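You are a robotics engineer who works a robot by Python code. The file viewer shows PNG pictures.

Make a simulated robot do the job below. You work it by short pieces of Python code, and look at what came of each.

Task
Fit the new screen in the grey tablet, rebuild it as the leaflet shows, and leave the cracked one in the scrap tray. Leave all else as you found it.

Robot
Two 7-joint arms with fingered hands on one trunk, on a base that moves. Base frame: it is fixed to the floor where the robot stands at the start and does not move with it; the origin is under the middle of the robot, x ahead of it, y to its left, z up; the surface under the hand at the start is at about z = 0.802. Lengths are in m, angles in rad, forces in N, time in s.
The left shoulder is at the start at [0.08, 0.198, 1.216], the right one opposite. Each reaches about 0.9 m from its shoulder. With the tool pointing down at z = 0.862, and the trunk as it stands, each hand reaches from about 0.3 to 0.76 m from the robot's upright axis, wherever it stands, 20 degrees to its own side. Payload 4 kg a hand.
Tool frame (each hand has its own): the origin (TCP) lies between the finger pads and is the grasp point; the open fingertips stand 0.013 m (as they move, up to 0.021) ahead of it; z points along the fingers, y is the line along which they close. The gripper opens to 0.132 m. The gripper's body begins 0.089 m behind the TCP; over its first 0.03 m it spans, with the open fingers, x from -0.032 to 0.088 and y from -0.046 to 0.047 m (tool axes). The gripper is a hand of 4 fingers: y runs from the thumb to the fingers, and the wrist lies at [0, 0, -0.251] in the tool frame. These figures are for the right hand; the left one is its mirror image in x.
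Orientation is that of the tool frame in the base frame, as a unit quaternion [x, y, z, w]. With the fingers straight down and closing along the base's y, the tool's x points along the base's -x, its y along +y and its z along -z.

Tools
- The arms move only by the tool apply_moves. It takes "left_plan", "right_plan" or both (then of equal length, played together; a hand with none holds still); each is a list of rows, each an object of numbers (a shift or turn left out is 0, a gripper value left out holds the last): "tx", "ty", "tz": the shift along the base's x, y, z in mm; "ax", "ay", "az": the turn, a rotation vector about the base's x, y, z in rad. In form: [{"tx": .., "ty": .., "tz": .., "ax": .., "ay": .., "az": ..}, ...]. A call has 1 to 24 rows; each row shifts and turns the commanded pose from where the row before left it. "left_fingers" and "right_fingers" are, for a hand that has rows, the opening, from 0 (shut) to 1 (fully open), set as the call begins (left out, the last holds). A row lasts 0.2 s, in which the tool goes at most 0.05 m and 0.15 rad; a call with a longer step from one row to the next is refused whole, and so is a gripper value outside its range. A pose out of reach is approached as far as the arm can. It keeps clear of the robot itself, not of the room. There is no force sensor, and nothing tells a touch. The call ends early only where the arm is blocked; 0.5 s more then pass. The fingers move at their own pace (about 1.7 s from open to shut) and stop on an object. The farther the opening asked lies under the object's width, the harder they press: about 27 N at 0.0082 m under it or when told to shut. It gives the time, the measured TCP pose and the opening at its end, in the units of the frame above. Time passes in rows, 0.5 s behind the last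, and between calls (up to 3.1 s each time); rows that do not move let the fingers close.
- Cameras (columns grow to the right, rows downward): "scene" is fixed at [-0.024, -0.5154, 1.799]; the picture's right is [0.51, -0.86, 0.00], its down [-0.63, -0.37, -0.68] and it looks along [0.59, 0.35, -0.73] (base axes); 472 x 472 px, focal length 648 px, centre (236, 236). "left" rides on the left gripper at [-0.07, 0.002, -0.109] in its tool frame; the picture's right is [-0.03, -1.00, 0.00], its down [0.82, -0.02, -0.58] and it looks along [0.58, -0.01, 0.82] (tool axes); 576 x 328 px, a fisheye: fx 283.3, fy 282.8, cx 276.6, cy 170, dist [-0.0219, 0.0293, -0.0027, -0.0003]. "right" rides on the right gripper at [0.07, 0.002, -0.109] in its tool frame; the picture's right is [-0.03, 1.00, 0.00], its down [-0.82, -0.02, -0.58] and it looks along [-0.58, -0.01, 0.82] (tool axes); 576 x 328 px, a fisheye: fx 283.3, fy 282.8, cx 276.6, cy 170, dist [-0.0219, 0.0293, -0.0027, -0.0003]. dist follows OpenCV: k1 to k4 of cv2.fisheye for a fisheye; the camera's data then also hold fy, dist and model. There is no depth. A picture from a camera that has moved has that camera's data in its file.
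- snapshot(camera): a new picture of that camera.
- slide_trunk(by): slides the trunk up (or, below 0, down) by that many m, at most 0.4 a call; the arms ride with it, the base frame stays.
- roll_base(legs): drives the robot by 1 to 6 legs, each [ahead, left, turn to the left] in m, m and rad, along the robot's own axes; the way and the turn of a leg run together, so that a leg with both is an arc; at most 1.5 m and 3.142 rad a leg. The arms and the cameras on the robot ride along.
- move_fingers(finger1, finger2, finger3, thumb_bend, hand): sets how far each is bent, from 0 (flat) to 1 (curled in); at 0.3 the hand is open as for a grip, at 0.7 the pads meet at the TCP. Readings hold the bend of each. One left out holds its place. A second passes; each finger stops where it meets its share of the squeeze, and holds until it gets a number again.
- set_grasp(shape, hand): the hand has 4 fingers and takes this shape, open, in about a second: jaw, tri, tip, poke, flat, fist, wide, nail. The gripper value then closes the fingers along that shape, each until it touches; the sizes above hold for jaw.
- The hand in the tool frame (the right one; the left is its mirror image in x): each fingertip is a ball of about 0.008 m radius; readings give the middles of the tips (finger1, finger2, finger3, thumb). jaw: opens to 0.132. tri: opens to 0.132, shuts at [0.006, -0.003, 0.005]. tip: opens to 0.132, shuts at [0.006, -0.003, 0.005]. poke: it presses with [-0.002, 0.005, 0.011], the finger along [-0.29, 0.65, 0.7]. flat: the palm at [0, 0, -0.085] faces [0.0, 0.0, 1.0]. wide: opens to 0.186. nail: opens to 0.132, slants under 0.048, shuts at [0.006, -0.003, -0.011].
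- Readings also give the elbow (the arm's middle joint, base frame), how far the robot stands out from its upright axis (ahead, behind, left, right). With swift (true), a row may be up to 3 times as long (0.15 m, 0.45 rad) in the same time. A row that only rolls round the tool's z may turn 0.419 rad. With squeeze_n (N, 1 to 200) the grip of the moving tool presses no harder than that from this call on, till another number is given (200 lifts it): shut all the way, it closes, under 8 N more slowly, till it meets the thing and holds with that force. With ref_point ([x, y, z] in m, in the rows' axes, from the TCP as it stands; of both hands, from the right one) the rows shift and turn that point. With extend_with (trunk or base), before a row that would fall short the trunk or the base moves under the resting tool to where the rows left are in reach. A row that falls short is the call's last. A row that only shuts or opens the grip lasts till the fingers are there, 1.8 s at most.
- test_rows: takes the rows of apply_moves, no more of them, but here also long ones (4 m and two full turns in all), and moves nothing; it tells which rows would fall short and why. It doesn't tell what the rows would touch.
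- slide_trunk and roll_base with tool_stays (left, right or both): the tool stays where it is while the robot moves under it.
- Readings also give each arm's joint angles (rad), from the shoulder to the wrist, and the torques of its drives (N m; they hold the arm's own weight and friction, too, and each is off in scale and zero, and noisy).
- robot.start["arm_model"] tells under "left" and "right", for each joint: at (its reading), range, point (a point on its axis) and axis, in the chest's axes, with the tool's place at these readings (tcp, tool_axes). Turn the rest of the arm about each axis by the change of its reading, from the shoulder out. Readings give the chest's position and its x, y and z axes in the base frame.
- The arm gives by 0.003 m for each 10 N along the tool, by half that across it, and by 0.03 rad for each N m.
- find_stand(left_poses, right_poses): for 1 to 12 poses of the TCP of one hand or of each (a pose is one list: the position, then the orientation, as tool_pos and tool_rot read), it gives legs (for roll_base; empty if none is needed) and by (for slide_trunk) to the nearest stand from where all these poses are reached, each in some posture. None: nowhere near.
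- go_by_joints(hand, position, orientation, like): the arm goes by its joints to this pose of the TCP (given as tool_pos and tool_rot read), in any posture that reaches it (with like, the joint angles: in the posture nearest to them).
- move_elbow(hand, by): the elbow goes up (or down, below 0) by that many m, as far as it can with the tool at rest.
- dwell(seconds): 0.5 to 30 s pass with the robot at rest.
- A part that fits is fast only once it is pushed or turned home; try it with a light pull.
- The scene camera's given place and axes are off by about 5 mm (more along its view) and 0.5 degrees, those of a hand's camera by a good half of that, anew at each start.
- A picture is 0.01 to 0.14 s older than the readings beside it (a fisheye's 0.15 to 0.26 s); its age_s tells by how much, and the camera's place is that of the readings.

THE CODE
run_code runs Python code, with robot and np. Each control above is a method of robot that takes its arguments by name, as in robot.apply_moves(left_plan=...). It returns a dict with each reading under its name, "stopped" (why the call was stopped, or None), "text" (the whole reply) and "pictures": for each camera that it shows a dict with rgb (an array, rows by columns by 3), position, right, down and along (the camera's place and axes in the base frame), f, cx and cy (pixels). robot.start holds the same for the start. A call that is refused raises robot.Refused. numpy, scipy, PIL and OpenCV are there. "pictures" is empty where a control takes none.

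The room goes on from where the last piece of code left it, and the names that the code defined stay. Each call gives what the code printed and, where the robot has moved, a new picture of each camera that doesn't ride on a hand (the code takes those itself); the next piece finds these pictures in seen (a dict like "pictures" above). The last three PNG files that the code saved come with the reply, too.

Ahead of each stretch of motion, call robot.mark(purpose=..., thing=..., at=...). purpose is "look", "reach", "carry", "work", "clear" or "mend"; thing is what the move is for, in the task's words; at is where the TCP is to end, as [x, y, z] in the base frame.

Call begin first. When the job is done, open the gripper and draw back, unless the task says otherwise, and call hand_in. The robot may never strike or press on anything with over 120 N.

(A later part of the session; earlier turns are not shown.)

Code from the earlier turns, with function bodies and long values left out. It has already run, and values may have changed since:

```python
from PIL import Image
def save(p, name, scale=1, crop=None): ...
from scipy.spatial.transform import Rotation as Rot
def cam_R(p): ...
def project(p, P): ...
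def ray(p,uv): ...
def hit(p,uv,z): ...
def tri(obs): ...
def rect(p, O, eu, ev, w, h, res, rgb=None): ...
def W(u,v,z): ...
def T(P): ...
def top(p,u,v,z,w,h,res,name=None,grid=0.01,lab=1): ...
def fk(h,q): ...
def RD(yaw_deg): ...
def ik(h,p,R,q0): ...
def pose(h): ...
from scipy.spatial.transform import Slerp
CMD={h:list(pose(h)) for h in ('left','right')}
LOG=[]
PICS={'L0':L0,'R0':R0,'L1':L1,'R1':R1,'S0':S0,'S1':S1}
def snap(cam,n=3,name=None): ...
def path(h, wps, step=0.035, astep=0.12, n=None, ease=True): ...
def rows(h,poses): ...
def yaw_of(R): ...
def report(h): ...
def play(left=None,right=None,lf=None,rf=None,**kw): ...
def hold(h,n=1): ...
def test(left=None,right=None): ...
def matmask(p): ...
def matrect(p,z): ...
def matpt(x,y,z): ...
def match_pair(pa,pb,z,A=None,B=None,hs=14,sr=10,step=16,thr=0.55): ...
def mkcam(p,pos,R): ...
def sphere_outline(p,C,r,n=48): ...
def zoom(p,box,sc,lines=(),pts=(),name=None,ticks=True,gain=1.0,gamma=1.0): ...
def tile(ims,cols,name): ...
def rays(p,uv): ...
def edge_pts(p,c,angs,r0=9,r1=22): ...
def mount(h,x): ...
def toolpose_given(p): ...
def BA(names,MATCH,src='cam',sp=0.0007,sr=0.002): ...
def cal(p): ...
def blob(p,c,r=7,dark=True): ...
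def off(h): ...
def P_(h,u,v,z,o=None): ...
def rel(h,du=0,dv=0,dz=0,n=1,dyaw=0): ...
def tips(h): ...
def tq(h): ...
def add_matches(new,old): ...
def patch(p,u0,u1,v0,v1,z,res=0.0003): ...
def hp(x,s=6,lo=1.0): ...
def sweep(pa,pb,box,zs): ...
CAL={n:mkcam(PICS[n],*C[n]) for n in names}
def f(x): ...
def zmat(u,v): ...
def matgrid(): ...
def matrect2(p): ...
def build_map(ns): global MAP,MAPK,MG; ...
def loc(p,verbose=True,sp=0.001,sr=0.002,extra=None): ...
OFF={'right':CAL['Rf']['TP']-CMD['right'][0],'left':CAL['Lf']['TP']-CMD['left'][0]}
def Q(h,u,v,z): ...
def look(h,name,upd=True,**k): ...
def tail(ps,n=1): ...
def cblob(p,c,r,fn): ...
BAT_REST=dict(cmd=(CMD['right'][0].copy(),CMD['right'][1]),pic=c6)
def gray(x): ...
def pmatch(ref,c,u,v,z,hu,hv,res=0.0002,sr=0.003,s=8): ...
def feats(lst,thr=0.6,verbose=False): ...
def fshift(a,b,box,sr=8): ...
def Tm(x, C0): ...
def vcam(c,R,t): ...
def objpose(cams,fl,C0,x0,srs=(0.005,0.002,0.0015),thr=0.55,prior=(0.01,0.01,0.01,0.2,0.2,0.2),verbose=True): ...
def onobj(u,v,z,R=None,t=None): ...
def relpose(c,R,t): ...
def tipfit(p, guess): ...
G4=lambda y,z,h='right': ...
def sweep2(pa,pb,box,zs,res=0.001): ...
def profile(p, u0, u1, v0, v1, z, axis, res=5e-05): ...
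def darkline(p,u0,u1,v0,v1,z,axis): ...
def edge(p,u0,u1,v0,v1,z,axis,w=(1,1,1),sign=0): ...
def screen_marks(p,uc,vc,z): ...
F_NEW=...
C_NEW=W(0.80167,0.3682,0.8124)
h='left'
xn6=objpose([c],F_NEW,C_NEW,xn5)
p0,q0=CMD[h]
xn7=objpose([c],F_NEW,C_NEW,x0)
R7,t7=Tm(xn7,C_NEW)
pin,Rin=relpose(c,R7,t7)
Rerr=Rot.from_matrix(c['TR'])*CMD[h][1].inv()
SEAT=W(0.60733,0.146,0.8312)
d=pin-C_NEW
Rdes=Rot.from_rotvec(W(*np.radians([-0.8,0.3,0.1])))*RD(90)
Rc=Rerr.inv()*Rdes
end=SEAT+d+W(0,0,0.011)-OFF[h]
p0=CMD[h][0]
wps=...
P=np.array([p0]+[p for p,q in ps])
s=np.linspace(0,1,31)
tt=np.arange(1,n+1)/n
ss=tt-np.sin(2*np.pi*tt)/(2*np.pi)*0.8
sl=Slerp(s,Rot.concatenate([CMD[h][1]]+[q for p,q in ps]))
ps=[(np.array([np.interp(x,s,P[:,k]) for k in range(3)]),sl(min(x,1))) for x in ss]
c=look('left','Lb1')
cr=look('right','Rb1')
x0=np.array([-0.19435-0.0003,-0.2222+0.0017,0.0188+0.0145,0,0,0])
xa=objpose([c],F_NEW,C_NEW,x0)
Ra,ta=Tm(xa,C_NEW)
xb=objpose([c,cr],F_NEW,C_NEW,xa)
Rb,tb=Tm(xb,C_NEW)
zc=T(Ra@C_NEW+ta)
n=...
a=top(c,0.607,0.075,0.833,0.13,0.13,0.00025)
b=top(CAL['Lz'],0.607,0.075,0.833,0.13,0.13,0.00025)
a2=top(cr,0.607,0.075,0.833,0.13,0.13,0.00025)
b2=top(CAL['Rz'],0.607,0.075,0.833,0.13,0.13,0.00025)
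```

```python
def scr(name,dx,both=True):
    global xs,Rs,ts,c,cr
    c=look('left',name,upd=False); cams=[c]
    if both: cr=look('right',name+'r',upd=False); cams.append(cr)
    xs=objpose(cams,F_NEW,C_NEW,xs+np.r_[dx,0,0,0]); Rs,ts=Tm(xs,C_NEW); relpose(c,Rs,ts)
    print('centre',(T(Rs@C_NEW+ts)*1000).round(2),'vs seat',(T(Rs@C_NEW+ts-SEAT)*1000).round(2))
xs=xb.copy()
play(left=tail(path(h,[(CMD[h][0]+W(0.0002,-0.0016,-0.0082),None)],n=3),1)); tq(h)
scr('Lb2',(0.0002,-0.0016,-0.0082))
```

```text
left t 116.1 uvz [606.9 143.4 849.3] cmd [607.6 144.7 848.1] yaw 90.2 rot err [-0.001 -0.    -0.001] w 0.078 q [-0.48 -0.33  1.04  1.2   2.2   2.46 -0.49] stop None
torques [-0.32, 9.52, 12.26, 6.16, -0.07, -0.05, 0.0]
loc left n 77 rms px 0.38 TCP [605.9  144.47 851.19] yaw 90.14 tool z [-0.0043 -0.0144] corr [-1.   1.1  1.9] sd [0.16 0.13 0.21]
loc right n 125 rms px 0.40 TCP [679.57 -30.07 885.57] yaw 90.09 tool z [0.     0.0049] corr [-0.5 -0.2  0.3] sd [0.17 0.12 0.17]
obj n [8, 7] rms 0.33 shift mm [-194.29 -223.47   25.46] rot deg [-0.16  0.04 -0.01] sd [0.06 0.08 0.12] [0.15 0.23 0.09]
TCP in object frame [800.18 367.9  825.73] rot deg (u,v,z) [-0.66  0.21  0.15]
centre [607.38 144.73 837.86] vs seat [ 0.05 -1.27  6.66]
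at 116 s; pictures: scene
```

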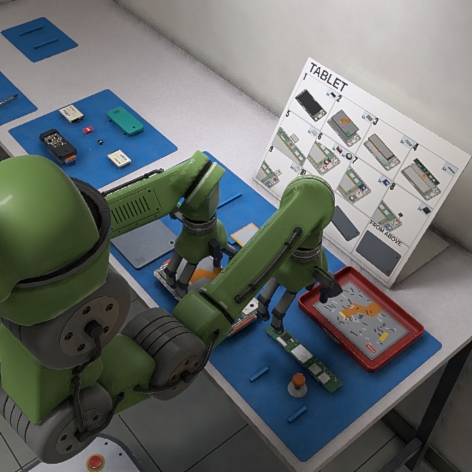

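```python
play(left=tail(path(h,[(CMD[h][0]+W(0.0,0.0009,-0.0016),None)],n=1),1)); tq(h)
scr('Lb3',(0.0,0.001,-0.0016))
```

```text
left t 116.7 uvz [607.3 144.3 849.2] cmd [607.6 145.6 846.5] yaw 90.2 rot err [-0.001 -0.    -0.001] w 0.078 q [-0.47 -0.33  1.03  1.2   2.21  2.45 -0.49] stop None
torques [0.8, 9.07, 12.23, 6.41, -0.08, -0.11, -0.06]
loc left n 77 rms px 0.46 TCP [606.9  144.39 849.69] yaw 90.13 tool z [-0.0036 -0.0139] corr [-0.4  0.1  0.5] sd [0.16 0.13 0.22]
loc right n 128 rms px 0.36 TCP [679.57 -30.06 885.6 ] yaw 90.10 tool z [0.0001 0.0046] corr [-0.5 -0.2  0.3] sd [0.17 0.12 0.17]
obj n [8, 7] rms 0.24 shift mm [-193.29 -223.51   24.07] rot deg [-0.26 -0.19 -0.01] sd [0.06 0.08 0.12] [0.15 0.24 0.08]
TCP in object frame [800.23 367.83 825.63] rot deg (u,v,z) [-0.54  0.4   0.14]
centre [608.38 144.69 836.47] vs seat [ 1.05 -1.31  5.27]
at 117 s; pictures: scene
```

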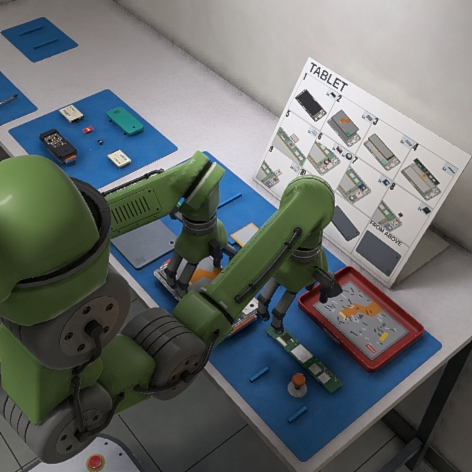

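```python
AM=robot.start['arm_model']
print(type(AM['left']), AM['left'].keys() if isinstance(AM['left'],dict) else len(AM['left']))
print(AM['left'])
for n in ('Lb1','Lb2','Lb3'): print(n,PICS[n]['q'],PICS[n]['chest'])
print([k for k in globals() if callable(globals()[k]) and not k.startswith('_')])
```

```text
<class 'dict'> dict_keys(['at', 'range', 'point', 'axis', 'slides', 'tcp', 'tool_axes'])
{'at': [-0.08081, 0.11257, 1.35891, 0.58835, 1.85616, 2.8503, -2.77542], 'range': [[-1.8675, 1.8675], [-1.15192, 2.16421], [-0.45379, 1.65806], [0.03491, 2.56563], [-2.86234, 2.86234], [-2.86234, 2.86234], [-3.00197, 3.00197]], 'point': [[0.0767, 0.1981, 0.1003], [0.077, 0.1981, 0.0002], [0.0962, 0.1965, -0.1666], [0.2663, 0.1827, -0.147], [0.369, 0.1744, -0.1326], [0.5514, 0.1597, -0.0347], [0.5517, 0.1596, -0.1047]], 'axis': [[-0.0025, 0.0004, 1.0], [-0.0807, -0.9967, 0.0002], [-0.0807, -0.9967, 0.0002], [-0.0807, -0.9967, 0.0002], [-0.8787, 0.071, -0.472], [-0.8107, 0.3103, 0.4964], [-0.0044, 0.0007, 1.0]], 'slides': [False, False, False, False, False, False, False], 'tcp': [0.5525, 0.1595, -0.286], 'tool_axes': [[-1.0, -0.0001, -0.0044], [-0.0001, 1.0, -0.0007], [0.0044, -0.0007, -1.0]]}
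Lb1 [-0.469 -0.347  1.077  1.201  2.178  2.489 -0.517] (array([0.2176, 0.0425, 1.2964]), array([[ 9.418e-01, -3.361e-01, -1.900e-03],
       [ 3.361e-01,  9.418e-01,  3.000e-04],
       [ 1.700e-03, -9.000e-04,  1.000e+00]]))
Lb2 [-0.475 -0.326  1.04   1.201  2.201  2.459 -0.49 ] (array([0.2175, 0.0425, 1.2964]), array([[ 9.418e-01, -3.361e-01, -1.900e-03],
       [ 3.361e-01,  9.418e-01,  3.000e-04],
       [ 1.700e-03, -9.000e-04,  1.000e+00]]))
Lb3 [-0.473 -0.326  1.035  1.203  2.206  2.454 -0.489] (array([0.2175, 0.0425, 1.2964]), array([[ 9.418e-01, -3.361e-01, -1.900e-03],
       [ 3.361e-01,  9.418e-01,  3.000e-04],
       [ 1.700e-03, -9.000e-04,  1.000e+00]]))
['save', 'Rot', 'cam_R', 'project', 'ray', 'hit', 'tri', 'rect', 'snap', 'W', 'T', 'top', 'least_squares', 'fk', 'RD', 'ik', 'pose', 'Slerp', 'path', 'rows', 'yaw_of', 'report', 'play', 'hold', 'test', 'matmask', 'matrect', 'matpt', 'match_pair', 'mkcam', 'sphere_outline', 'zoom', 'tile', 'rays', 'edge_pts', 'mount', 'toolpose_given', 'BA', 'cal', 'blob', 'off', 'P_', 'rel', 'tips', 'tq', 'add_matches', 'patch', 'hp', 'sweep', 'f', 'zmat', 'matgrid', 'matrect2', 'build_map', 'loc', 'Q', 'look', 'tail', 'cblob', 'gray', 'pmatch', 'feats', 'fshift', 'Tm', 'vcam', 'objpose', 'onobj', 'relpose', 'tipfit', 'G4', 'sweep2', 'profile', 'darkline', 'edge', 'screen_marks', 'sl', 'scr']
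at 117 s; pictures: none, as the robot has not moved
```

```python
play(left=tail(path(h,[(CMD[h][0]+W(-0.00095,0.00105,-0.0003),None)],n=1),1)); tq(h)
scr('Lb4',(-0.001,0.001,0))
```

```text
left t 117.1 uvz [605.6 147.4 850. ] cmd [606.6 146.7 846.2] yaw 90.2 rot err [-0.001 -0.    -0.001] w 0.078 q [-0.47 -0.34  1.04  1.21  2.2   2.46 -0.49] stop None
torques [0.26, 8.43, 12.56, 6.6, -0.08, -0.1, -0.04]
loc left n 94 rms px 0.36 TCP [606.79 145.03 849.39] yaw 90.14 tool z [-0.0033 -0.0149] corr [ 1.2 -2.3 -0.6] sd [0.15 0.11 0.21]
loc right n 126 rms px 0.35 TCP [679.57 -30.08 885.59] yaw 90.10 tool z [0.0004 0.0043] corr [-0.5 -0.2  0.4] sd [0.17 0.12 0.17]
obj n [8, 7] rms 0.38 shift mm [-193.44 -222.78   23.95] rot deg [-0.12 -0.33  0.01] sd [0.06 0.08 0.13] [0.15 0.23 0.09]
TCP in object frame [800.3  367.78 825.44] rot deg (u,v,z) [-0.74  0.52  0.13]
centre [608.23 145.42 836.35] vs seat [ 0.9  -0.58  5.15]
at 117 s; pictures: scene
```

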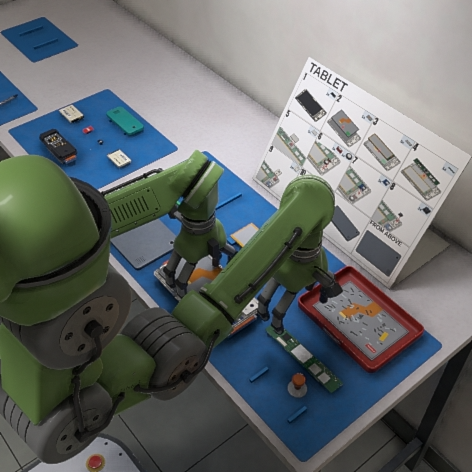

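```python
play(left=tail(path(h,[(CMD[h][0]+W(-0.0009,0.0004,-0.0016),None)],n=1),1)); tq(h)
scr('Lb5',(-0.0007,0.0004,-0.0015))
```

```text
left t 117.6 uvz [604.8 146.9 848.7] cmd [605.7 147.1 844.6] yaw 90.2 rot err [ 0.004 -0.001 -0.001] w 0.0781 q [-0.47 -0.34  1.04  1.21  2.2   2.46 -0.49] stop None
torques [-0.24, 7.02, 11.34, 5.19, -0.02, 0.26, -0.06]
loc left n 80 rms px 0.33 TCP [605.83 147.11 849.53] yaw 90.21 tool z [-0.003  -0.0132] corr [1.1 0.2 0.8] sd [0.15 0.12 0.22]
loc right n 129 rms px 0.36 TCP [679.54 -30.06 885.61] yaw 90.09 tool z [0.0004 0.0045] corr [-0.5 -0.1  0.3] sd [0.17 0.11 0.17]
obj n [8, 7] rms 0.34 shift mm [-194.33 -220.83   23.81] rot deg [-0.11 -0.14  0.03] sd [0.06 0.08 0.12] [0.15 0.23 0.09]
TCP in object frame [800.18 367.91 825.72] rot deg (u,v,z) [-0.64  0.31  0.18]
centre [607.34 147.37 836.21] vs seat [0.01 1.37 5.01]
at 118 s; pictures: scene
```

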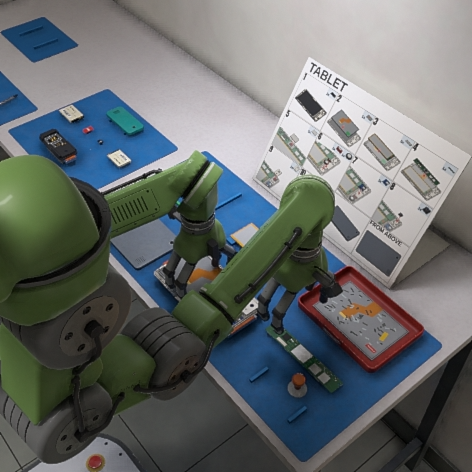

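```python
scr('Lb6',(0,0,0))
print(fshift(PICS['Lb5'],PICS['Lb6'],(440,20,540,150)),fshift(PICS['Lb1'],PICS['Lb6'],(200,200,250,238)),fshift(PICS['Lb1'],PICS['Lb6'],(222,70,260,128)))
a=zoom(PICS['Lb6'],(150,0,420,270),4,name='a.png'); b=zoom(PICS['Lb6r'],(280,160,440,328),6,name='b.png')
a=top(CAL['LR'],0.607,0.20,0.8335,0.09,0.13,0.000125,'c.png',grid=0.005,lab=2)
```

```text
loc left n 76 rms px 0.51 TCP [605.56 146.97 849.59] yaw 90.25 tool z [-0.0026 -0.0125] corr [0.8 0.  0.9] sd [0.18 0.14 0.22]
loc right n 126 rms px 0.35 TCP [679.57 -30.06 885.57] yaw 90.08 tool z [0.0005 0.0046] corr [-0.4 -0.1  0.3] sd [0.17 0.12 0.17]
obj n [8, 7] rms 0.23 shift mm [-194.58 -220.94   23.91] rot deg [-0.05 -0.17  0.08] sd [0.06 0.08 0.12] [0.15 0.23 0.09]
TCP in object frame [800.18 367.9  825.69] rot deg (u,v,z) [-0.66  0.33  0.18]
centre [607.09 147.26 836.31] vs seat [-0.24  1.26  5.11]
(0.0, -0.02, 1.0) (0.06, -0.09, 0.98) (-0.03, -0.02, 0.99)
at 118 s; pictures: a.png, b.png, c.png
```

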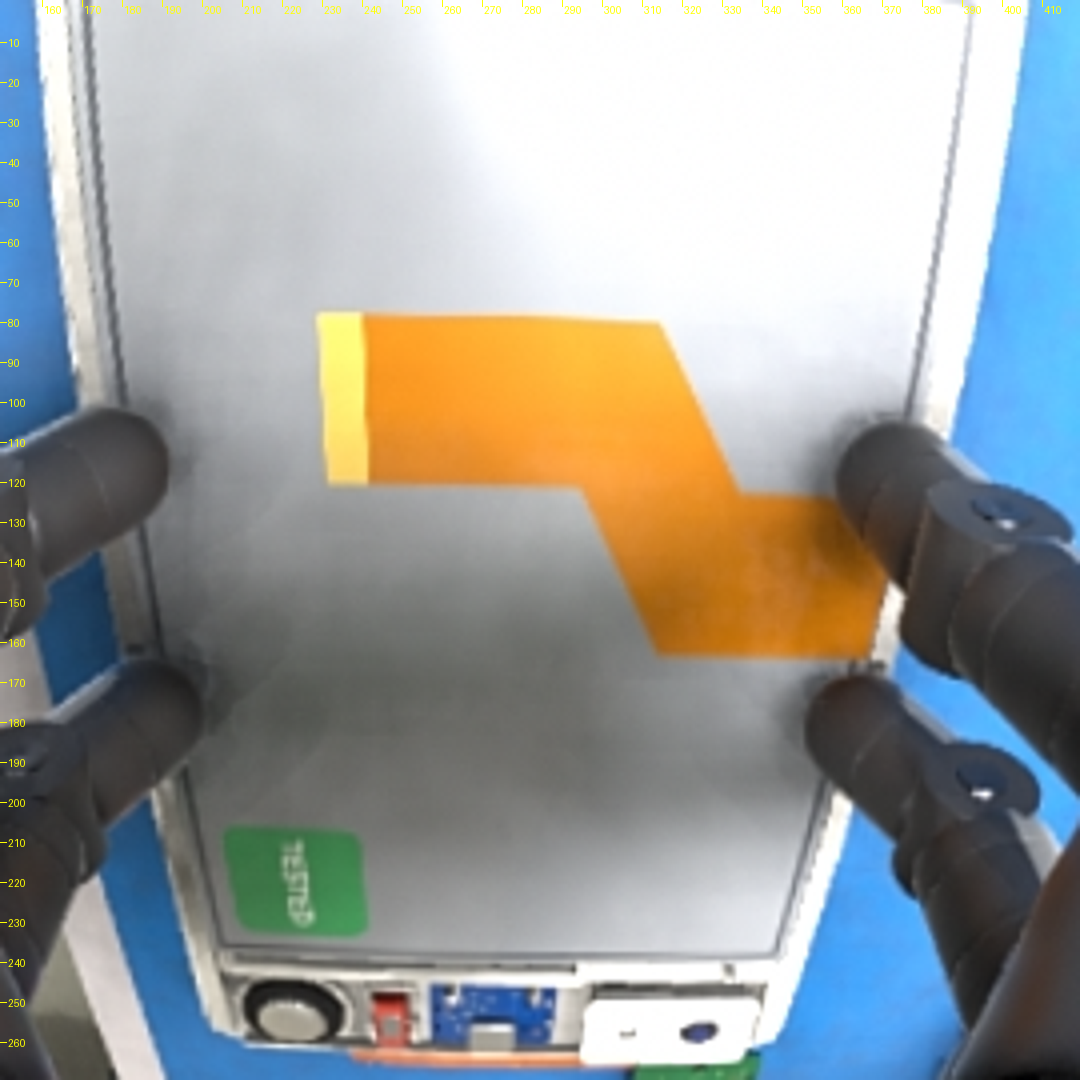

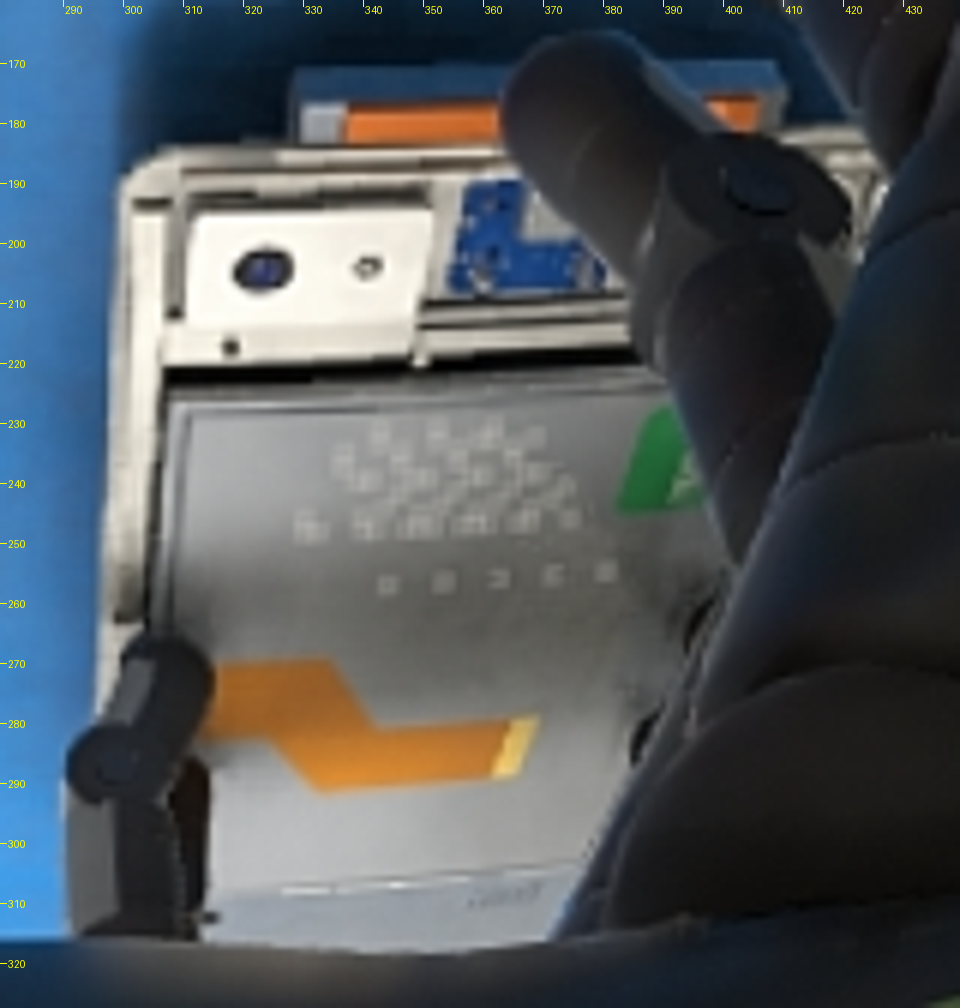

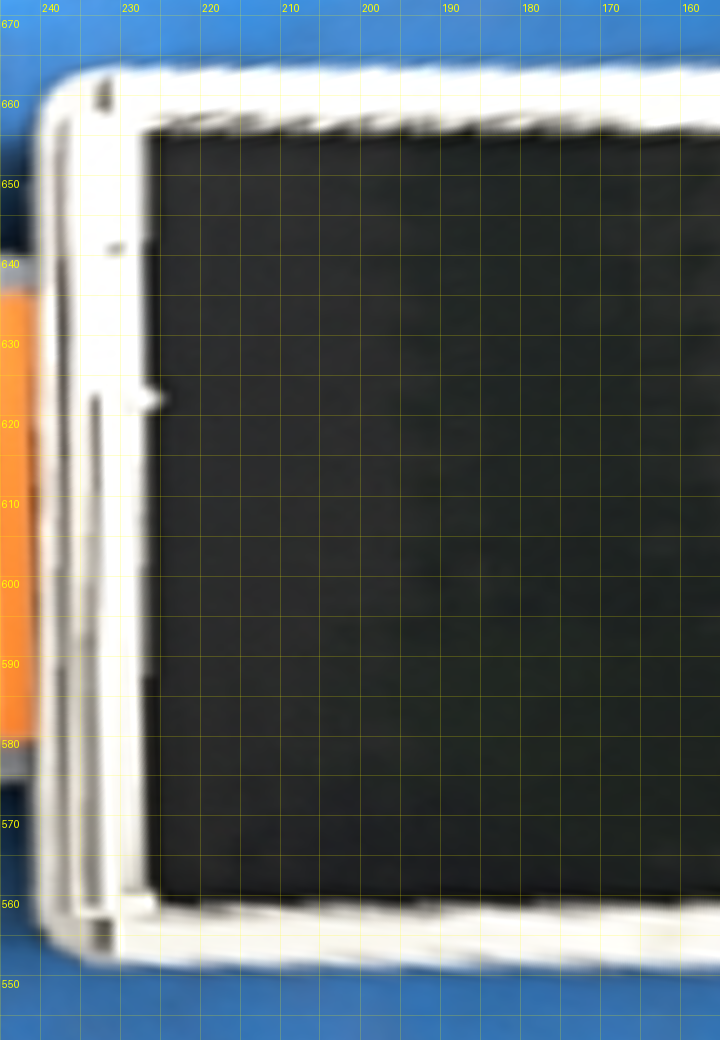

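```python
play(left=tail(path(h,[(CMD[h][0]+W(0.0001,-0.0016,0.0005),None)],n=1),2)); tq(h)
scr('Lb7',(0.0,-0.0014,-0.001))
```

```text
left t 118.4 uvz [603.7 145.3 848.5] cmd [605.8 145.5 845.1] yaw 90.2 rot err [ 0.002  0.    -0.001] w 0.078 q [-0.47 -0.34  1.03  1.21  2.21  2.45 -0.49] stop None
torques [0.79, 9.34, 12.26, 6.07, 0.03, -0.09, -0.05]
loc left n 82 rms px 0.38 TCP [603.76 146.16 847.79] yaw 90.07 tool z [-0.0045 -0.0117] corr [ 0.1  0.9 -0.7] sd [0.15 0.13 0.22]
loc right n 131 rms px 0.35 TCP [679.54 -30.01 885.65] yaw 90.10 tool z [0.0004 0.0044] corr [-0.5 -0.1  0.3] sd [0.17 0.11 0.17]
obj n [8, 7] rms 0.31 shift mm [-196.37 -221.8    21.92] rot deg [-0.01 -0.22 -0.09] sd [0.06 0.08 0.12] [0.15 0.23 0.08]
TCP in object frame [800.18 367.96 825.87] rot deg (u,v,z) [-0.66  0.48  0.16]
centre [605.3  146.4  834.32] vs seat [-2.03  0.4   3.12]
at 118 s; pictures: scene
```

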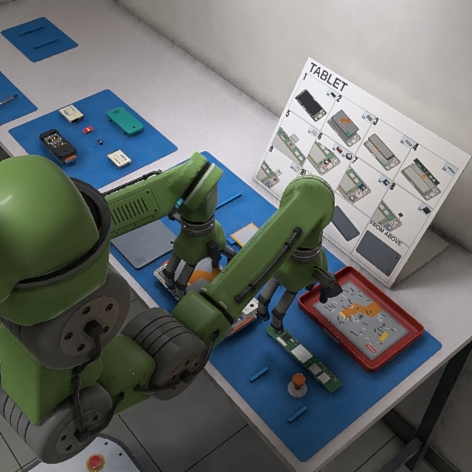

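```python
play(left=tail(path(h,[(CMD[h][0]+W(0.0015,-0.0001,0.0),None)],n=1),2)); tq(h)
scr('Lb8',(0.0016,0,0))
```

```text
left t 119.1 uvz [605.7 145.4 846.6] cmd [607.3 145.4 845.1] yaw 90.2 rot err [-0.001 -0.     0.   ] w 0.078 q [-0.47 -0.33  1.03  1.21  2.21  2.45 -0.48] stop None
torques [0.26, 8.71, 12.53, 6.65, -0.09, -0.04, 0.0]
loc left n 89 rms px 0.38 TCP [605.44 145.64 847.72] yaw 90.13 tool z [-0.0029 -0.015 ] corr [-0.3  0.3  1.1] sd [0.15 0.12 0.22]
loc right n 134 rms px 0.34 TCP [679.47 -30.06 885.73] yaw 90.09 tool z [0.0005 0.0043] corr [-0.6 -0.1  0.5] sd [0.17 0.11 0.17]
obj n [8, 7] rms 0.34 shift mm [-194.68 -222.28   22.04] rot deg [-0.09 -0.24 -0.01] sd [0.06 0.08 0.12] [0.14 0.23 0.09]
TCP in object frame [800.17 367.89 825.69] rot deg (u,v,z) [-0.77  0.4   0.14]
centre [606.99 145.92 834.44] vs seat [-0.34 -0.08  3.24]
at 119 s; pictures: scene
```

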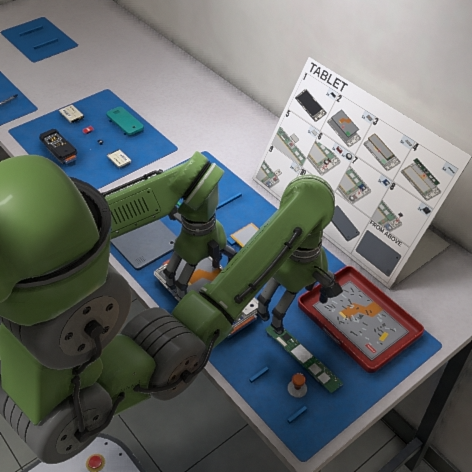

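```python
play(left=tail(rel(h,du=0.0001,dz=-0.0026,n=2),2)); tq(h); tips(h)
scr('Lb9',(0.0,0,-0.002))
```

```text
left t 120.2 uvz [606.8 146.6 845. ] cmd [607.4 145.4 842.5] yaw 90.2 rot err [-0.002  0.001  0.   ] w 0.078 q [-0.47 -0.33  1.02  1.21  2.22  2.44 -0.48] stop None
torques [-0.35, 8.85, 12.75, 6.67, 0.0, -0.01, -0.03]
tips tool [[-18.0, 46.9, 4.2], [17.7, 46.4, 5.2], [17.5, -50.2, 4.8], [-17.7, -46.6, 4.6]]
tips uvz [[559.8, 164.4, 840.7], [560.5, 128.7, 840.3], [657.1, 129.3, 840.3], [653.3, 164.4, 839.9]]
loc left n 73 rms px 0.38 TCP [606.13 145.41 846.19] yaw 90.11 tool z [-0.0051 -0.0167] corr [-0.7 -1.2  1.2] sd [0.16 0.13 0.23]
loc right n 127 rms px 0.38 TCP [679.61 -29.73 885.61] yaw 90.11 tool z [0.0001 0.0042] corr [-0.5  0.1  0.4] sd [0.17 0.12 0.17]
obj n [8, 7] rms 0.30 shift mm [-194.01 -222.52   20.45] rot deg [-0.45 -0.19 -0.04] sd [0.06 0.08 0.12] [0.15 0.23 0.09]
TCP in object frame [800.18 367.83 825.74] rot deg (u,v,z) [-0.51  0.48  0.16]
centre [607.66 145.68 832.85] vs seat [ 0.33 -0.32  1.65]
at 120 s; pictures: scene
```

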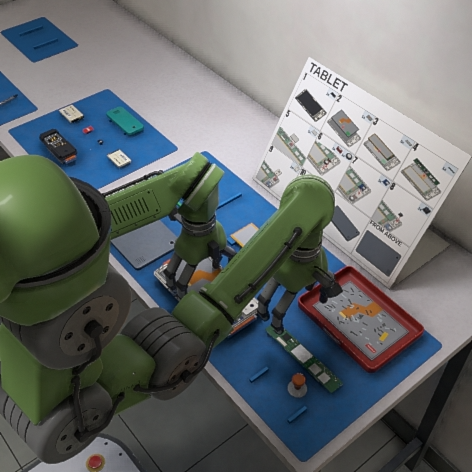

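```python
play(left=tail(rel(h,dz=-0.0016,n=1),2)); tq(h); tips(h)
scr('Lc1',(0.0,0,-0.001))
```

```text
left t 120.8 uvz [606.8 146.6 844.6] cmd [607.4 145.4 840.9] yaw 90.2 rot err [-0.001 -0.     0.   ] w 0.078 q [-0.47 -0.33  1.02  1.21  2.22  2.44 -0.48] stop None
torques [0.72, 8.19, 11.81, 5.99, -0.19, -0.1, -0.03]
tips tool [[-18.0, 46.9, 4.2], [17.7, 46.4, 5.2], [17.5, -50.2, 4.8], [-17.7, -46.6, 4.6]]
tips uvz [[559.8, 164.4, 840.3], [560.5, 128.7, 839.8], [657.1, 129.3, 839.9], [653.3, 164.5, 839.6]]
loc left n 80 rms px 0.44 TCP [606.19 146.04 844.72] yaw 90.12 tool z [-0.0036 -0.0156] corr [-0.6 -0.6  0.1] sd [0.16 0.13 0.22]
loc right n 129 rms px 0.36 TCP [679.43 -30.14 885.65] yaw 90.12 tool z [0.0002 0.0049] corr [-0.   0.4  0.5] sd [0.17 0.11 0.17]
obj n [8, 7] rms 0.36 shift mm [-193.94 -221.95   18.88] rot deg [-0.32 -0.18 -0.07] sd [0.06 0.08 0.12] [0.15 0.23 0.09]
TCP in object frame [800.18 367.91 825.84] rot deg (u,v,z) [-0.58  0.39  0.2 ]
centre [607.73 146.25 831.28] vs seat [0.4  0.25 0.08]
at 121 s; pictures: scene
```

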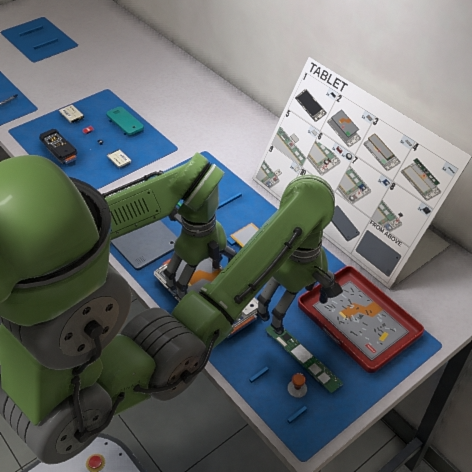

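```python
robot.mark(purpose='work',thing='new screen',at=W(0.607,0.146,0.8445).tolist())
play(left=hold(h,2)+rel(h,dz=0.009,n=2),lf=0.665); tq(h); tips(h)
scr('Lc2',(0,0,0))
```

```text
left t 123.0 uvz [606.3 147.1 851.6] cmd [607.4 145.4 849.9] yaw 90.2 rot err [-0.001 -0.     0.   ] w 0.0906 q [-0.47 -0.34  1.05  1.21  2.2   2.47 -0.5 ] stop None
torques [0.69, 8.7, 12.14, 6.02, -0.05, -0.01, -0.07]
tips tool [[-18.0, 53.5, 5.4], [18.2, 52.0, 5.4], [17.2, -52.9, 4.3], [-18.1, -51.6, 4.6]]
tips uvz [[552.7, 164.8, 846.1], [554.4, 128.6, 846.6], [659.3, 130.0, 847.4], [657.8, 165.3, 846.6]]
loc left n 100 rms px 0.30 TCP [605.43 145.87 851.01] yaw 90.20 tool z [-0.0018 -0.0142] corr [-0.9 -1.2 -0.6] sd [0.15 0.11 0.21]
loc right n 127 rms px 0.34 TCP [679.18 -29.82 885.81] yaw 90.12 tool z [-0.0001  0.0048] corr [-0.4  0.4  0.6] sd [0.17 0.11 0.17]
obj n [8, 7] rms 0.27 shift mm [-194.1  -222.04   18.78] rot deg [-0.2  -0.34  0.06] sd [0.06 0.08 0.12] [0.15 0.24 0.09]
TCP in object frame [799.64 367.84 832.24] rot deg (u,v,z) [-0.61  0.44  0.14]
centre [607.57 146.16 831.18] vs seat [ 0.24  0.16 -0.02]
at 123 s; pictures: scene
```

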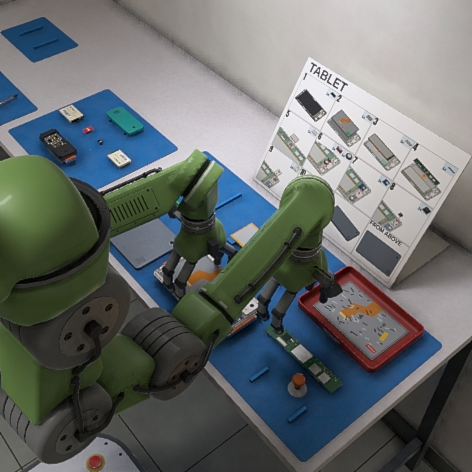

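```python
p0=CMD[h][0]; RL=RD(90)
ps=[(p0,CMD[h][1]),(p0+W(0,0,-0.001),RL),(p0+W(0,0,-0.004),RL),(p0+W(0,0,-0.007),RL),(p0+W(0,0,-0.010),RL),(p0+W(0,0,-0.0128),RL)]
play(left=tail(ps,1),lf=0.42); tq(h); tips(h)
scr('Lc3',(0,0,0))
save(PICS['Lc3'],'a.png',2)
```

```text
left t 125.7 uvz [607.1 145.1 845.8] cmd [607.4 145.4 837.1] yaw 90.2 rot err [-0.002  0.001  0.003] w 0.0554 q [-0.48 -0.31  1.02  1.2   2.2   2.44 -0.48] stop None
torques [-0.16, 5.71, 7.56, 2.71, 0.47, -0.14, -0.04]
tips tool [[-18.1, 35.9, 5.9], [18.0, 36.2, 5.0], [18.3, -35.5, 5.0], [-17.7, -35.8, 5.0]]
tips uvz [[571.1, 163.1, 839.9], [570.9, 127.0, 840.9], [642.6, 126.9, 840.8], [642.8, 162.9, 840.7]]
loc left n 80 rms px 0.41 TCP [607.16 145.54 845.78] yaw 90.07 tool z [-0.0009 -0.0013] corr [ 0.1  0.4 -0. ] sd [0.15 0.13 0.22]
loc right n 131 rms px 0.34 TCP [679.14 -29.52 885.71] yaw 90.13 tool z [-0.0003  0.0046] corr [-1.   0.9  0.6] sd [0.17 0.11 0.17]
obj n [8, 5] rms 0.50 shift mm [-193.95 -221.93   18.59] rot deg [-0.15  0.02  0.09] sd [0.07 0.09 0.14] [0.17 0.26 0.09]
TCP in object frame [801.09 367.44 827.18] rot deg (u,v,z) [ 0.07  0.03 -0.02]
centre [607.72 146.27 830.99] vs seat [ 0.39  0.27 -0.21]
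at 126 s; pictures: scene, a.png
```

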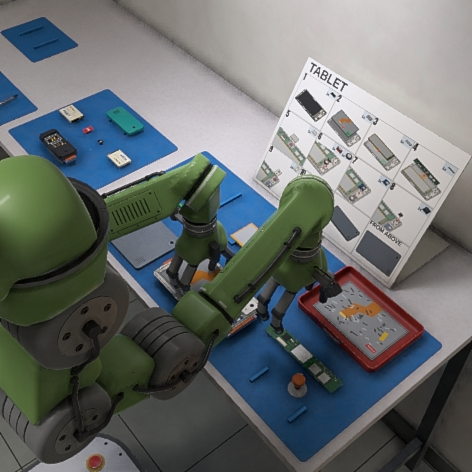

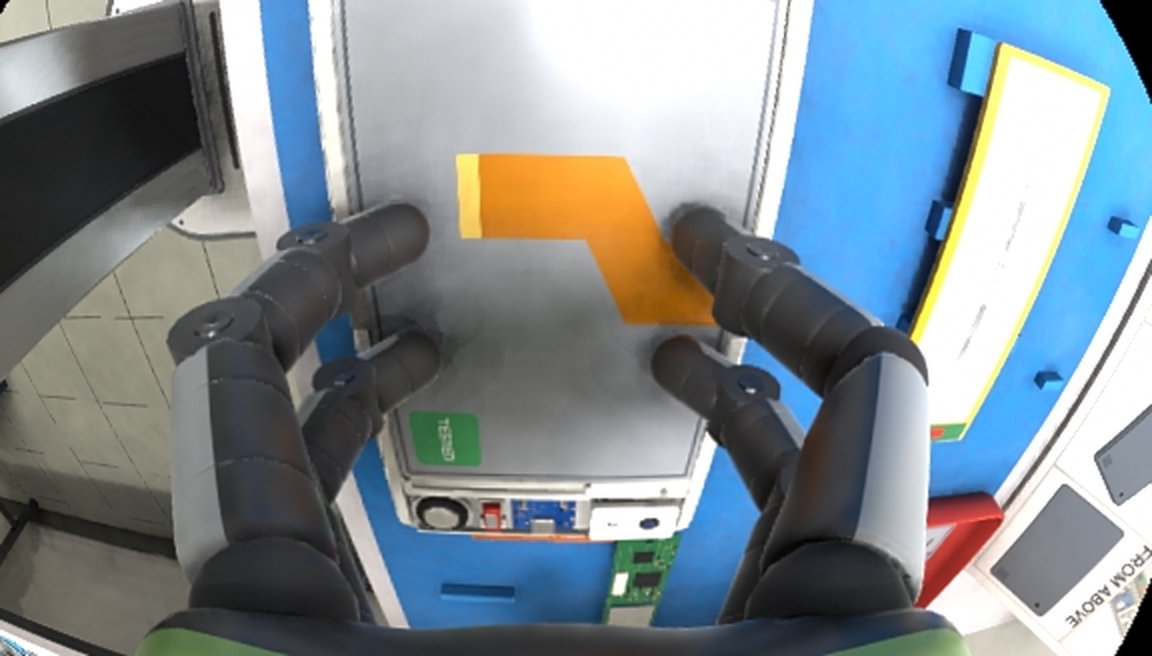

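```python
play(left=tail(rel(h,dz=-0.0035,n=2),1)); tq(h)
scr('Lc4',(0,0,0))
robot.mark(purpose='clear',thing='new screen',at=W(0.600,0.305,0.900).tolist())
p0=CMD[h][0]
ps=path(h,[(p0+W(0,0,0.035),None),(Q(h,0.604,0.19,0.888),None),(Q(h,0.600,0.305,0.900),RD(90))],step=0.03)
play(left=tail(ps,1),lf=1.0)
c=look('left','Lc5'); cr=look('right','Rc5')
xs=objpose([c,cr],F_NEW,C_NEW,xs); Rs,ts=Tm(xs,C_NEW); print('vs seat',(T(Rs@C_NEW+ts-SEAT)*1000).round(2))
print(screen_marks(c,0.60733,0.146,0.8312))
a=top(c,0.607,0.145,0.8312,0.22,0.14,0.00025); b=top(CAL['Lz'],0.607,0.145,0.8312,0.22,0.14,0.00025); tile([a,b],1,'a.png')
for n in ('BAT_REST','BAT_GRIP','BRD_REST','BRD_GRIP','COVER_REST'):
    d=globals()[n]; print(n,{k:(v if not isinstance(v,(list,tuple)) or len(v)!=2 else ((T(v[0])*1000).round(2),v[1].as_quat() if hasattr(v[1],'as_quat') else v[1])) for k,v in d.items() if not isinstance(v,dict)}, [k for k,v in d.items() if isinstance(v,dict)])
print(list(CAL.keys()))
```

```text
left t 126.5 uvz [607.2 145.2 846.1] cmd [607.4 145.4 833.6] yaw 90.2 rot err [-0.004  0.001  0.003] w 0.0553 q [-0.48 -0.31  1.02  1.2   2.2   2.44 -0.48] stop None
torques [-0.43, 2.09, 4.25, 0.48, 0.25, -0.3, -0.03]
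loc left n 80 rms px 0.27 TCP [607.26 145.6  846.2 ] yaw 90.06 tool z [-0.0017 -0.004 ] corr [0.1 0.4 0.1] sd [0.15 0.12 0.21]
loc right n 138 rms px 0.33 TCP [678.64 -29.65 886.22] yaw 90.15 tool z [-0.0001  0.0043] corr [-1.1  0.3  0.6] sd [0.17 0.11 0.17]
obj n [8, 5] rms 0.47 shift mm [-194.05 -222.05   18.57] rot deg [-0.3  -0.04  0.06] sd [0.07 0.09 0.14] [0.18 0.27 0.09]
TCP in object frame [801.31 367.58 827.63] rot deg (u,v,z) [0.07 0.13 0.  ]
centre [607.62 146.15 830.97] vs seat [ 0.29  0.15 -0.23]
left t 128.8 uvz [601.4 304.7 900.5] cmd [601.8 303.9 897.2] yaw 90.2 rot err [0.    0.    0.004] w 0.1318 q [-0.05 -0.64  1.4   1.21  2.07  2.61 -1.03] stop None
loc left n 151 rms px 0.30 TCP [600.62 304.5  900.6 ] yaw 90.15 tool z [-0.0002 -0.0015] corr [-0.8 -0.2  0.1] sd [0.15 0.13 0.24]
loc right n 122 rms px 0.34 TCP [679.6  -29.7  885.78] yaw 90.13 tool z [-0.0004  0.0041] corr [-1.1  0.4  0.3] sd [0.17 0.12 0.17]
obj n [7, 7] rms 0.22 shift mm [-194.41 -222.24   18.88] rot deg [-0.24 -0.1   0.03] sd [0.1  0.16 0.12] [0.21 0.31 0.15]
vs seat [-0.07 -0.04  0.08]
{'near': [560.23, 559.78, 559.53, 559.18], 'far': [655.38, 655.48, 655.18, 655.28], 'right': [70.4, 70.4], 'left': [221.3, 221.05], 'flexL': 180.25, 'flexM1': 158.7, 'flexR': 134.3, 'flexEnd': 584.13}
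BAT_REST {'cmd': (array([768.95, 145.8 , 808.76]), array([-0.5679874 ,  0.82303725,  0.        ,  0.        ]))} ['pic']
BAT_GRIP {'cmd': (array([590.6 , 147.67, 831.1 ]), array([-0.5679874 ,  0.82303725,  0.        ,  0.        ]))} ['pic']
BRD_REST {'cmd': (array([657.61, -72.13, 805.15]), array([-0.56834646,  0.82278934,  0.        ,  0.        ]))} ['pic']
BRD_GRIP {'cmd': (array([641.73, 156.01, 825.69]), array([-0.56834646,  0.82278934,  0.        ,  0.        ]))} ['pic']
COVER_REST {'cmd': (array([595.36, 376.79, 814.2 ]), array([-0.56870542,  0.82254127,  0.        ,  0.        ]))} ['pic']
['L1', 'L2', 'L3', 'R1', 'R3', 'L4', 'Lb', 'R8', 'Rc', 'Lc', 'Re', 'Le', 'Rf', 'Lf', 'Rg', 'Lg', 'Rh', 'Ri', 'Rj', 'Rk', 'Rl', 'Ll', 'Rm', 'Rn', 'Ro', 'Lo', 'Rp', 'Rq', 'Rr', 'Rs', 'Rt', 'Ru', 'Rv', 'Rw', 'Lw', 'Rx', 'Ry', 'Rz', 'Lz', 'RA', 'RB', 'RC', 'RD', 'RF', 'RG', 'RH', 'RI', 'RJ', 'RK', 'LK', 'RL', 'LL', 'RM', 'RN', 'LN', 'RO', 'LO', 'RP', 'LP', 'RQ', 'LQ', 'RR', 'LR', 'RS', 'LS', 'RT', 'LT', 'LU', 'LW', 'LY', 'LZ', 'La1', 'La2', 'La3', 'La4', 'Lb1', 'Rb1', 'Lb2', 'Lb2r', 'Lb3', 'Lb3r', 'Lb4', 'Lb4r', 'Lb5', 'Lb5r', 'Lb6', 'Lb6r', 'Lb7', 'Lb7r', 'Lb8', 'Lb8r', 'Lb9', 'Lb9r', 'Lc1', 'Lc1r', 'Lc2', 'Lc2r', 'Lc3', 'Lc3r', 'Lc4', 'Lc4r', 'Lc5', 'Rc5']
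at 129 s; pictures: scene, a.png
```

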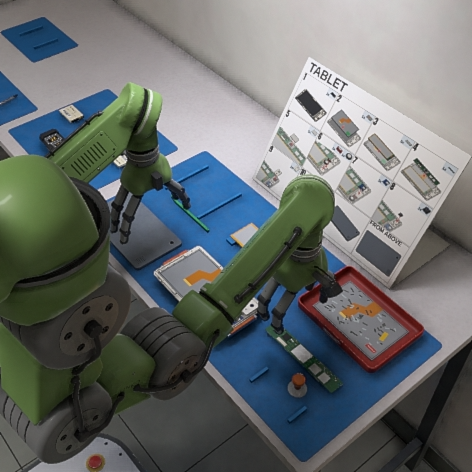

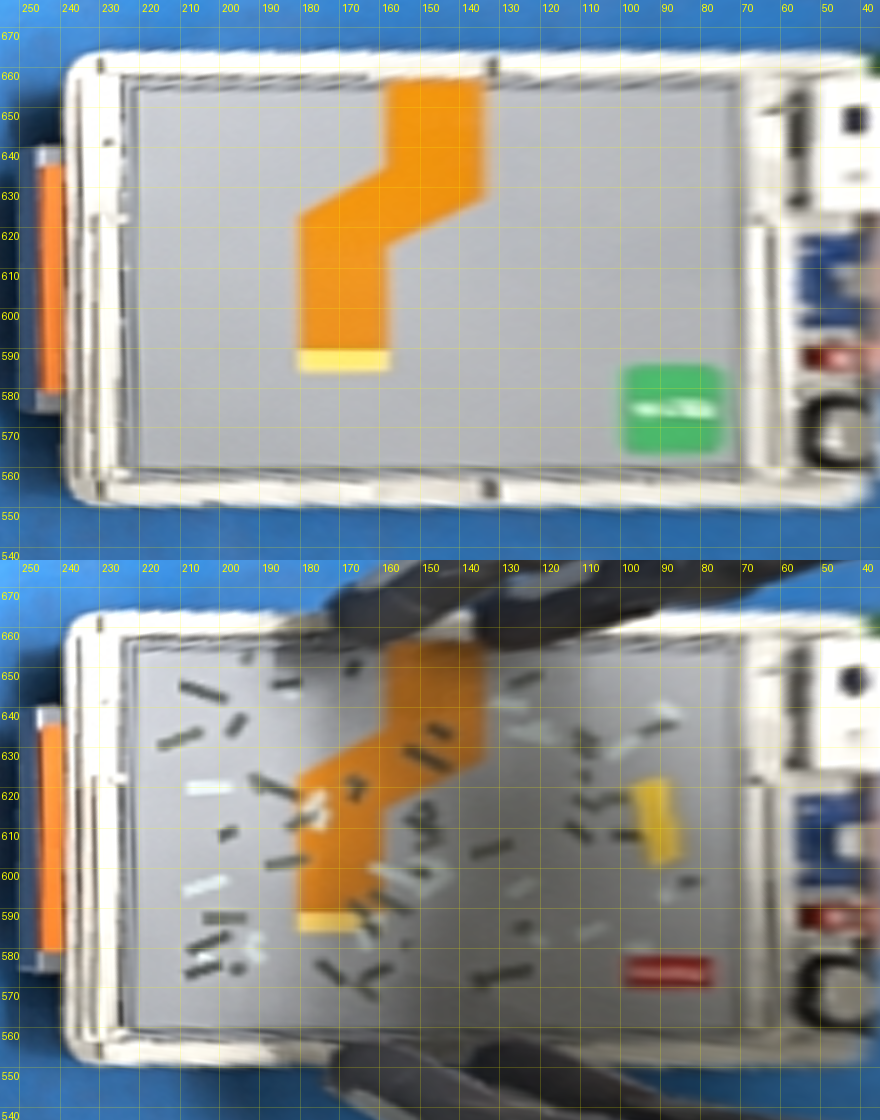

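```python
for e in LOG:
    if e[0]=='right' and e[1]<62: print(round(e[1],1),'cmd',(T(e[2])*1000).round(1),'read',(T(e[4])*1000).round(1))
for n in ('Re','Rf','Rg','Rh','Ri','Rj','Rk','Rl','Rm','Rn','Ro'):
    print(n,(T(CAL[n]['TP'])*1000).round(1), 'cmd',(T(PICS[n]['cp'])*1000).round(1),(PICS[n]['tips']*1000).round(1).tolist())
tile([Image.fromarray(PICS[n]['rgb']) for n in ('Rg','Rh','Ri','Rj','Rk','Rl','Rm','Rn')],2,'a.png')
save(BAT_REST['pic'],'b.png',2)
save(PICS['Lc5'],'c.png',2)
```

```text
10.3 cmd [608.  -82.8 915. ] read [608.8 -84.2 917.2]
22.1 cmd [624.4  51.1 883. ] read [623.1  48.8 886.4]
25.7 cmd [639.7 154.8 862.5] read [637.5 153.3 863. ]
27.0 cmd [592.3 147.6 859.4] read [590.6 145.2 859.4]
28.1 cmd [591.5 147.7 840.6] read [590.8 146.7 841.9]
29.3 cmd [590.6 147.7 831.1] read [590.8 147.4 833.5]
30.2 cmd [590.6 147.7 831.1] read [590.9 147.3 833.4]
31.3 cmd [590.6 147.7 831.1] read [590.8 147.2 833.5]
32.7 cmd [590.6 147.7 841.1] read [589.  145.9 842.5]
35.4 cmd [771.  147.3 818.4] read [773.3 149.  821.8]
36.4 cmd [769.  145.8 808.8] read [770.3 146.2 813.2]
38.0 cmd [769.  145.8 836.8] read [769.9 144.8 837.7]
39.9 cmd [642.  155.6 837. ] read [641.7 153.8 838.3]
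40.9 cmd [641.3 156.  827.5] read [640.5 154.5 828.9]
41.4 cmd [642.4 156.  827.5] read [642.8 154.4 828.5]
42.7 cmd [642.4 156.  827.5] read [642.6 154.5 828.8]
44.1 cmd [642.4 156.  827.2] read [642.7 154.4 829.4]
44.6 cmd [641.7 156.  825.7] read [642.1 155.4 829.2]
45.6 cmd [641.7 156.  825.7] read [642.2 155.5 829.5]
46.7 cmd [641.7 156.  833.7] read [643.3 153.9 834.6]
49.4 cmd [656.5 -72.5 814.8] read [655.2 -74.4 815.9]
50.9 cmd [657.6 -72.1 805.1] read [656.3 -73.9 807.1]
53.4 cmd [657.6 -72.1 839.1] read [657.8 -73.6 839.7]
56.3 cmd [607.8 164.5 852.8] read [605.6 163.9 854.2]
57.4 cmd [609.3 164.2 843.2] read [609.4 163.3 845.7]
57.9 cmd [607.7 164.2 842.3] read [607.4 165.  844.9]
59.2 cmd [607.7 164.2 842.3] read [607.6 163.2 844.9]
60.9 cmd [607.7 164.2 851.3] read [607.7 164.2 851.6]
Re [638.  153.1 864.1] cmd [639.7 154.8 862.5] [[17.8, 26.7, -11.6], [-18.0, 26.1, -11.4], [-17.6, -26.7, -11.7], [17.9, -27.1, -10.0]]
Rf [590.9 145.9 859.8] cmd [592.3 147.6 859.4] [[17.8, 36.6, -5.8], [-17.5, 35.5, -5.6], [-17.4, -36.1, -5.9], [17.5, -35.1, -5.9]]
Rg [591.1 146.  841.3] cmd [591.5 147.7 840.6] [[18.3, 33.6, -7.6], [-18.3, 32.7, -7.3], [-18.4, -33.8, -7.6], [18.4, -33.7, -8.0]]
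Rh [590.1 146.9 834. ] cmd [590.6 147.7 831.1] [[18.3, 33.6, -7.6], [-18.1, 33.9, -8.7], [-18.4, -33.8, -7.6], [18.4, -33.7, -8.0]]
Ri [590.5 146.7 833.4] cmd [590.6 147.7 831.1] [[18.6, 35.1, -8.8], [-18.4, 33.7, -8.9], [-18.3, -32.7, -8.8], [17.7, -33.2, -7.9]]
Rj [590.4 146.7 833.5] cmd [590.6 147.7 831.1] [[17.9, 33.0, -8.4], [-18.4, 33.7, -8.9], [-18.3, -32.7, -8.8], [17.7, -33.2, -7.9]]
Rk [589.6 146.4 842.7] cmd [590.6 147.7 841.1] [[17.2, 33.0, -7.7], [-17.4, 32.8, -7.4], [-18.1, -33.6, -7.6], [17.7, -33.2, -7.9]]
Rl [772.  148.5 821. ] cmd [771.  147.3 818.4] [[17.2, 33.0, -7.7], [-17.4, 32.8, -7.4], [-18.1, -33.6, -7.6], [17.7, -33.2, -7.9]]
Rm [769.1 146.1 813. ] cmd [769.  145.8 808.8] [[17.2, 33.0, -7.7], [-17.4, 32.8, -7.4], [-18.1, -33.6, -7.6], [17.7, -33.2, -7.9]]
Rn [768.  144.5 837.6] cmd [769.  145.8 836.8] [[17.7, 34.8, -5.7], [-17.9, 34.9, -6.0], [-18.0, -35.1, -6.2], [18.3, -34.7, -5.0]]
Ro [642.  153.1 838.1] cmd [642.  155.6 837. ] [[18.3, 20.4, -11.0], [-17.4, 20.7, -11.0], [-17.6, -20.9, -11.2], [18.3, -21.0, -10.7]]
at 129 s; pictures: a.png, b.png, c.png
```

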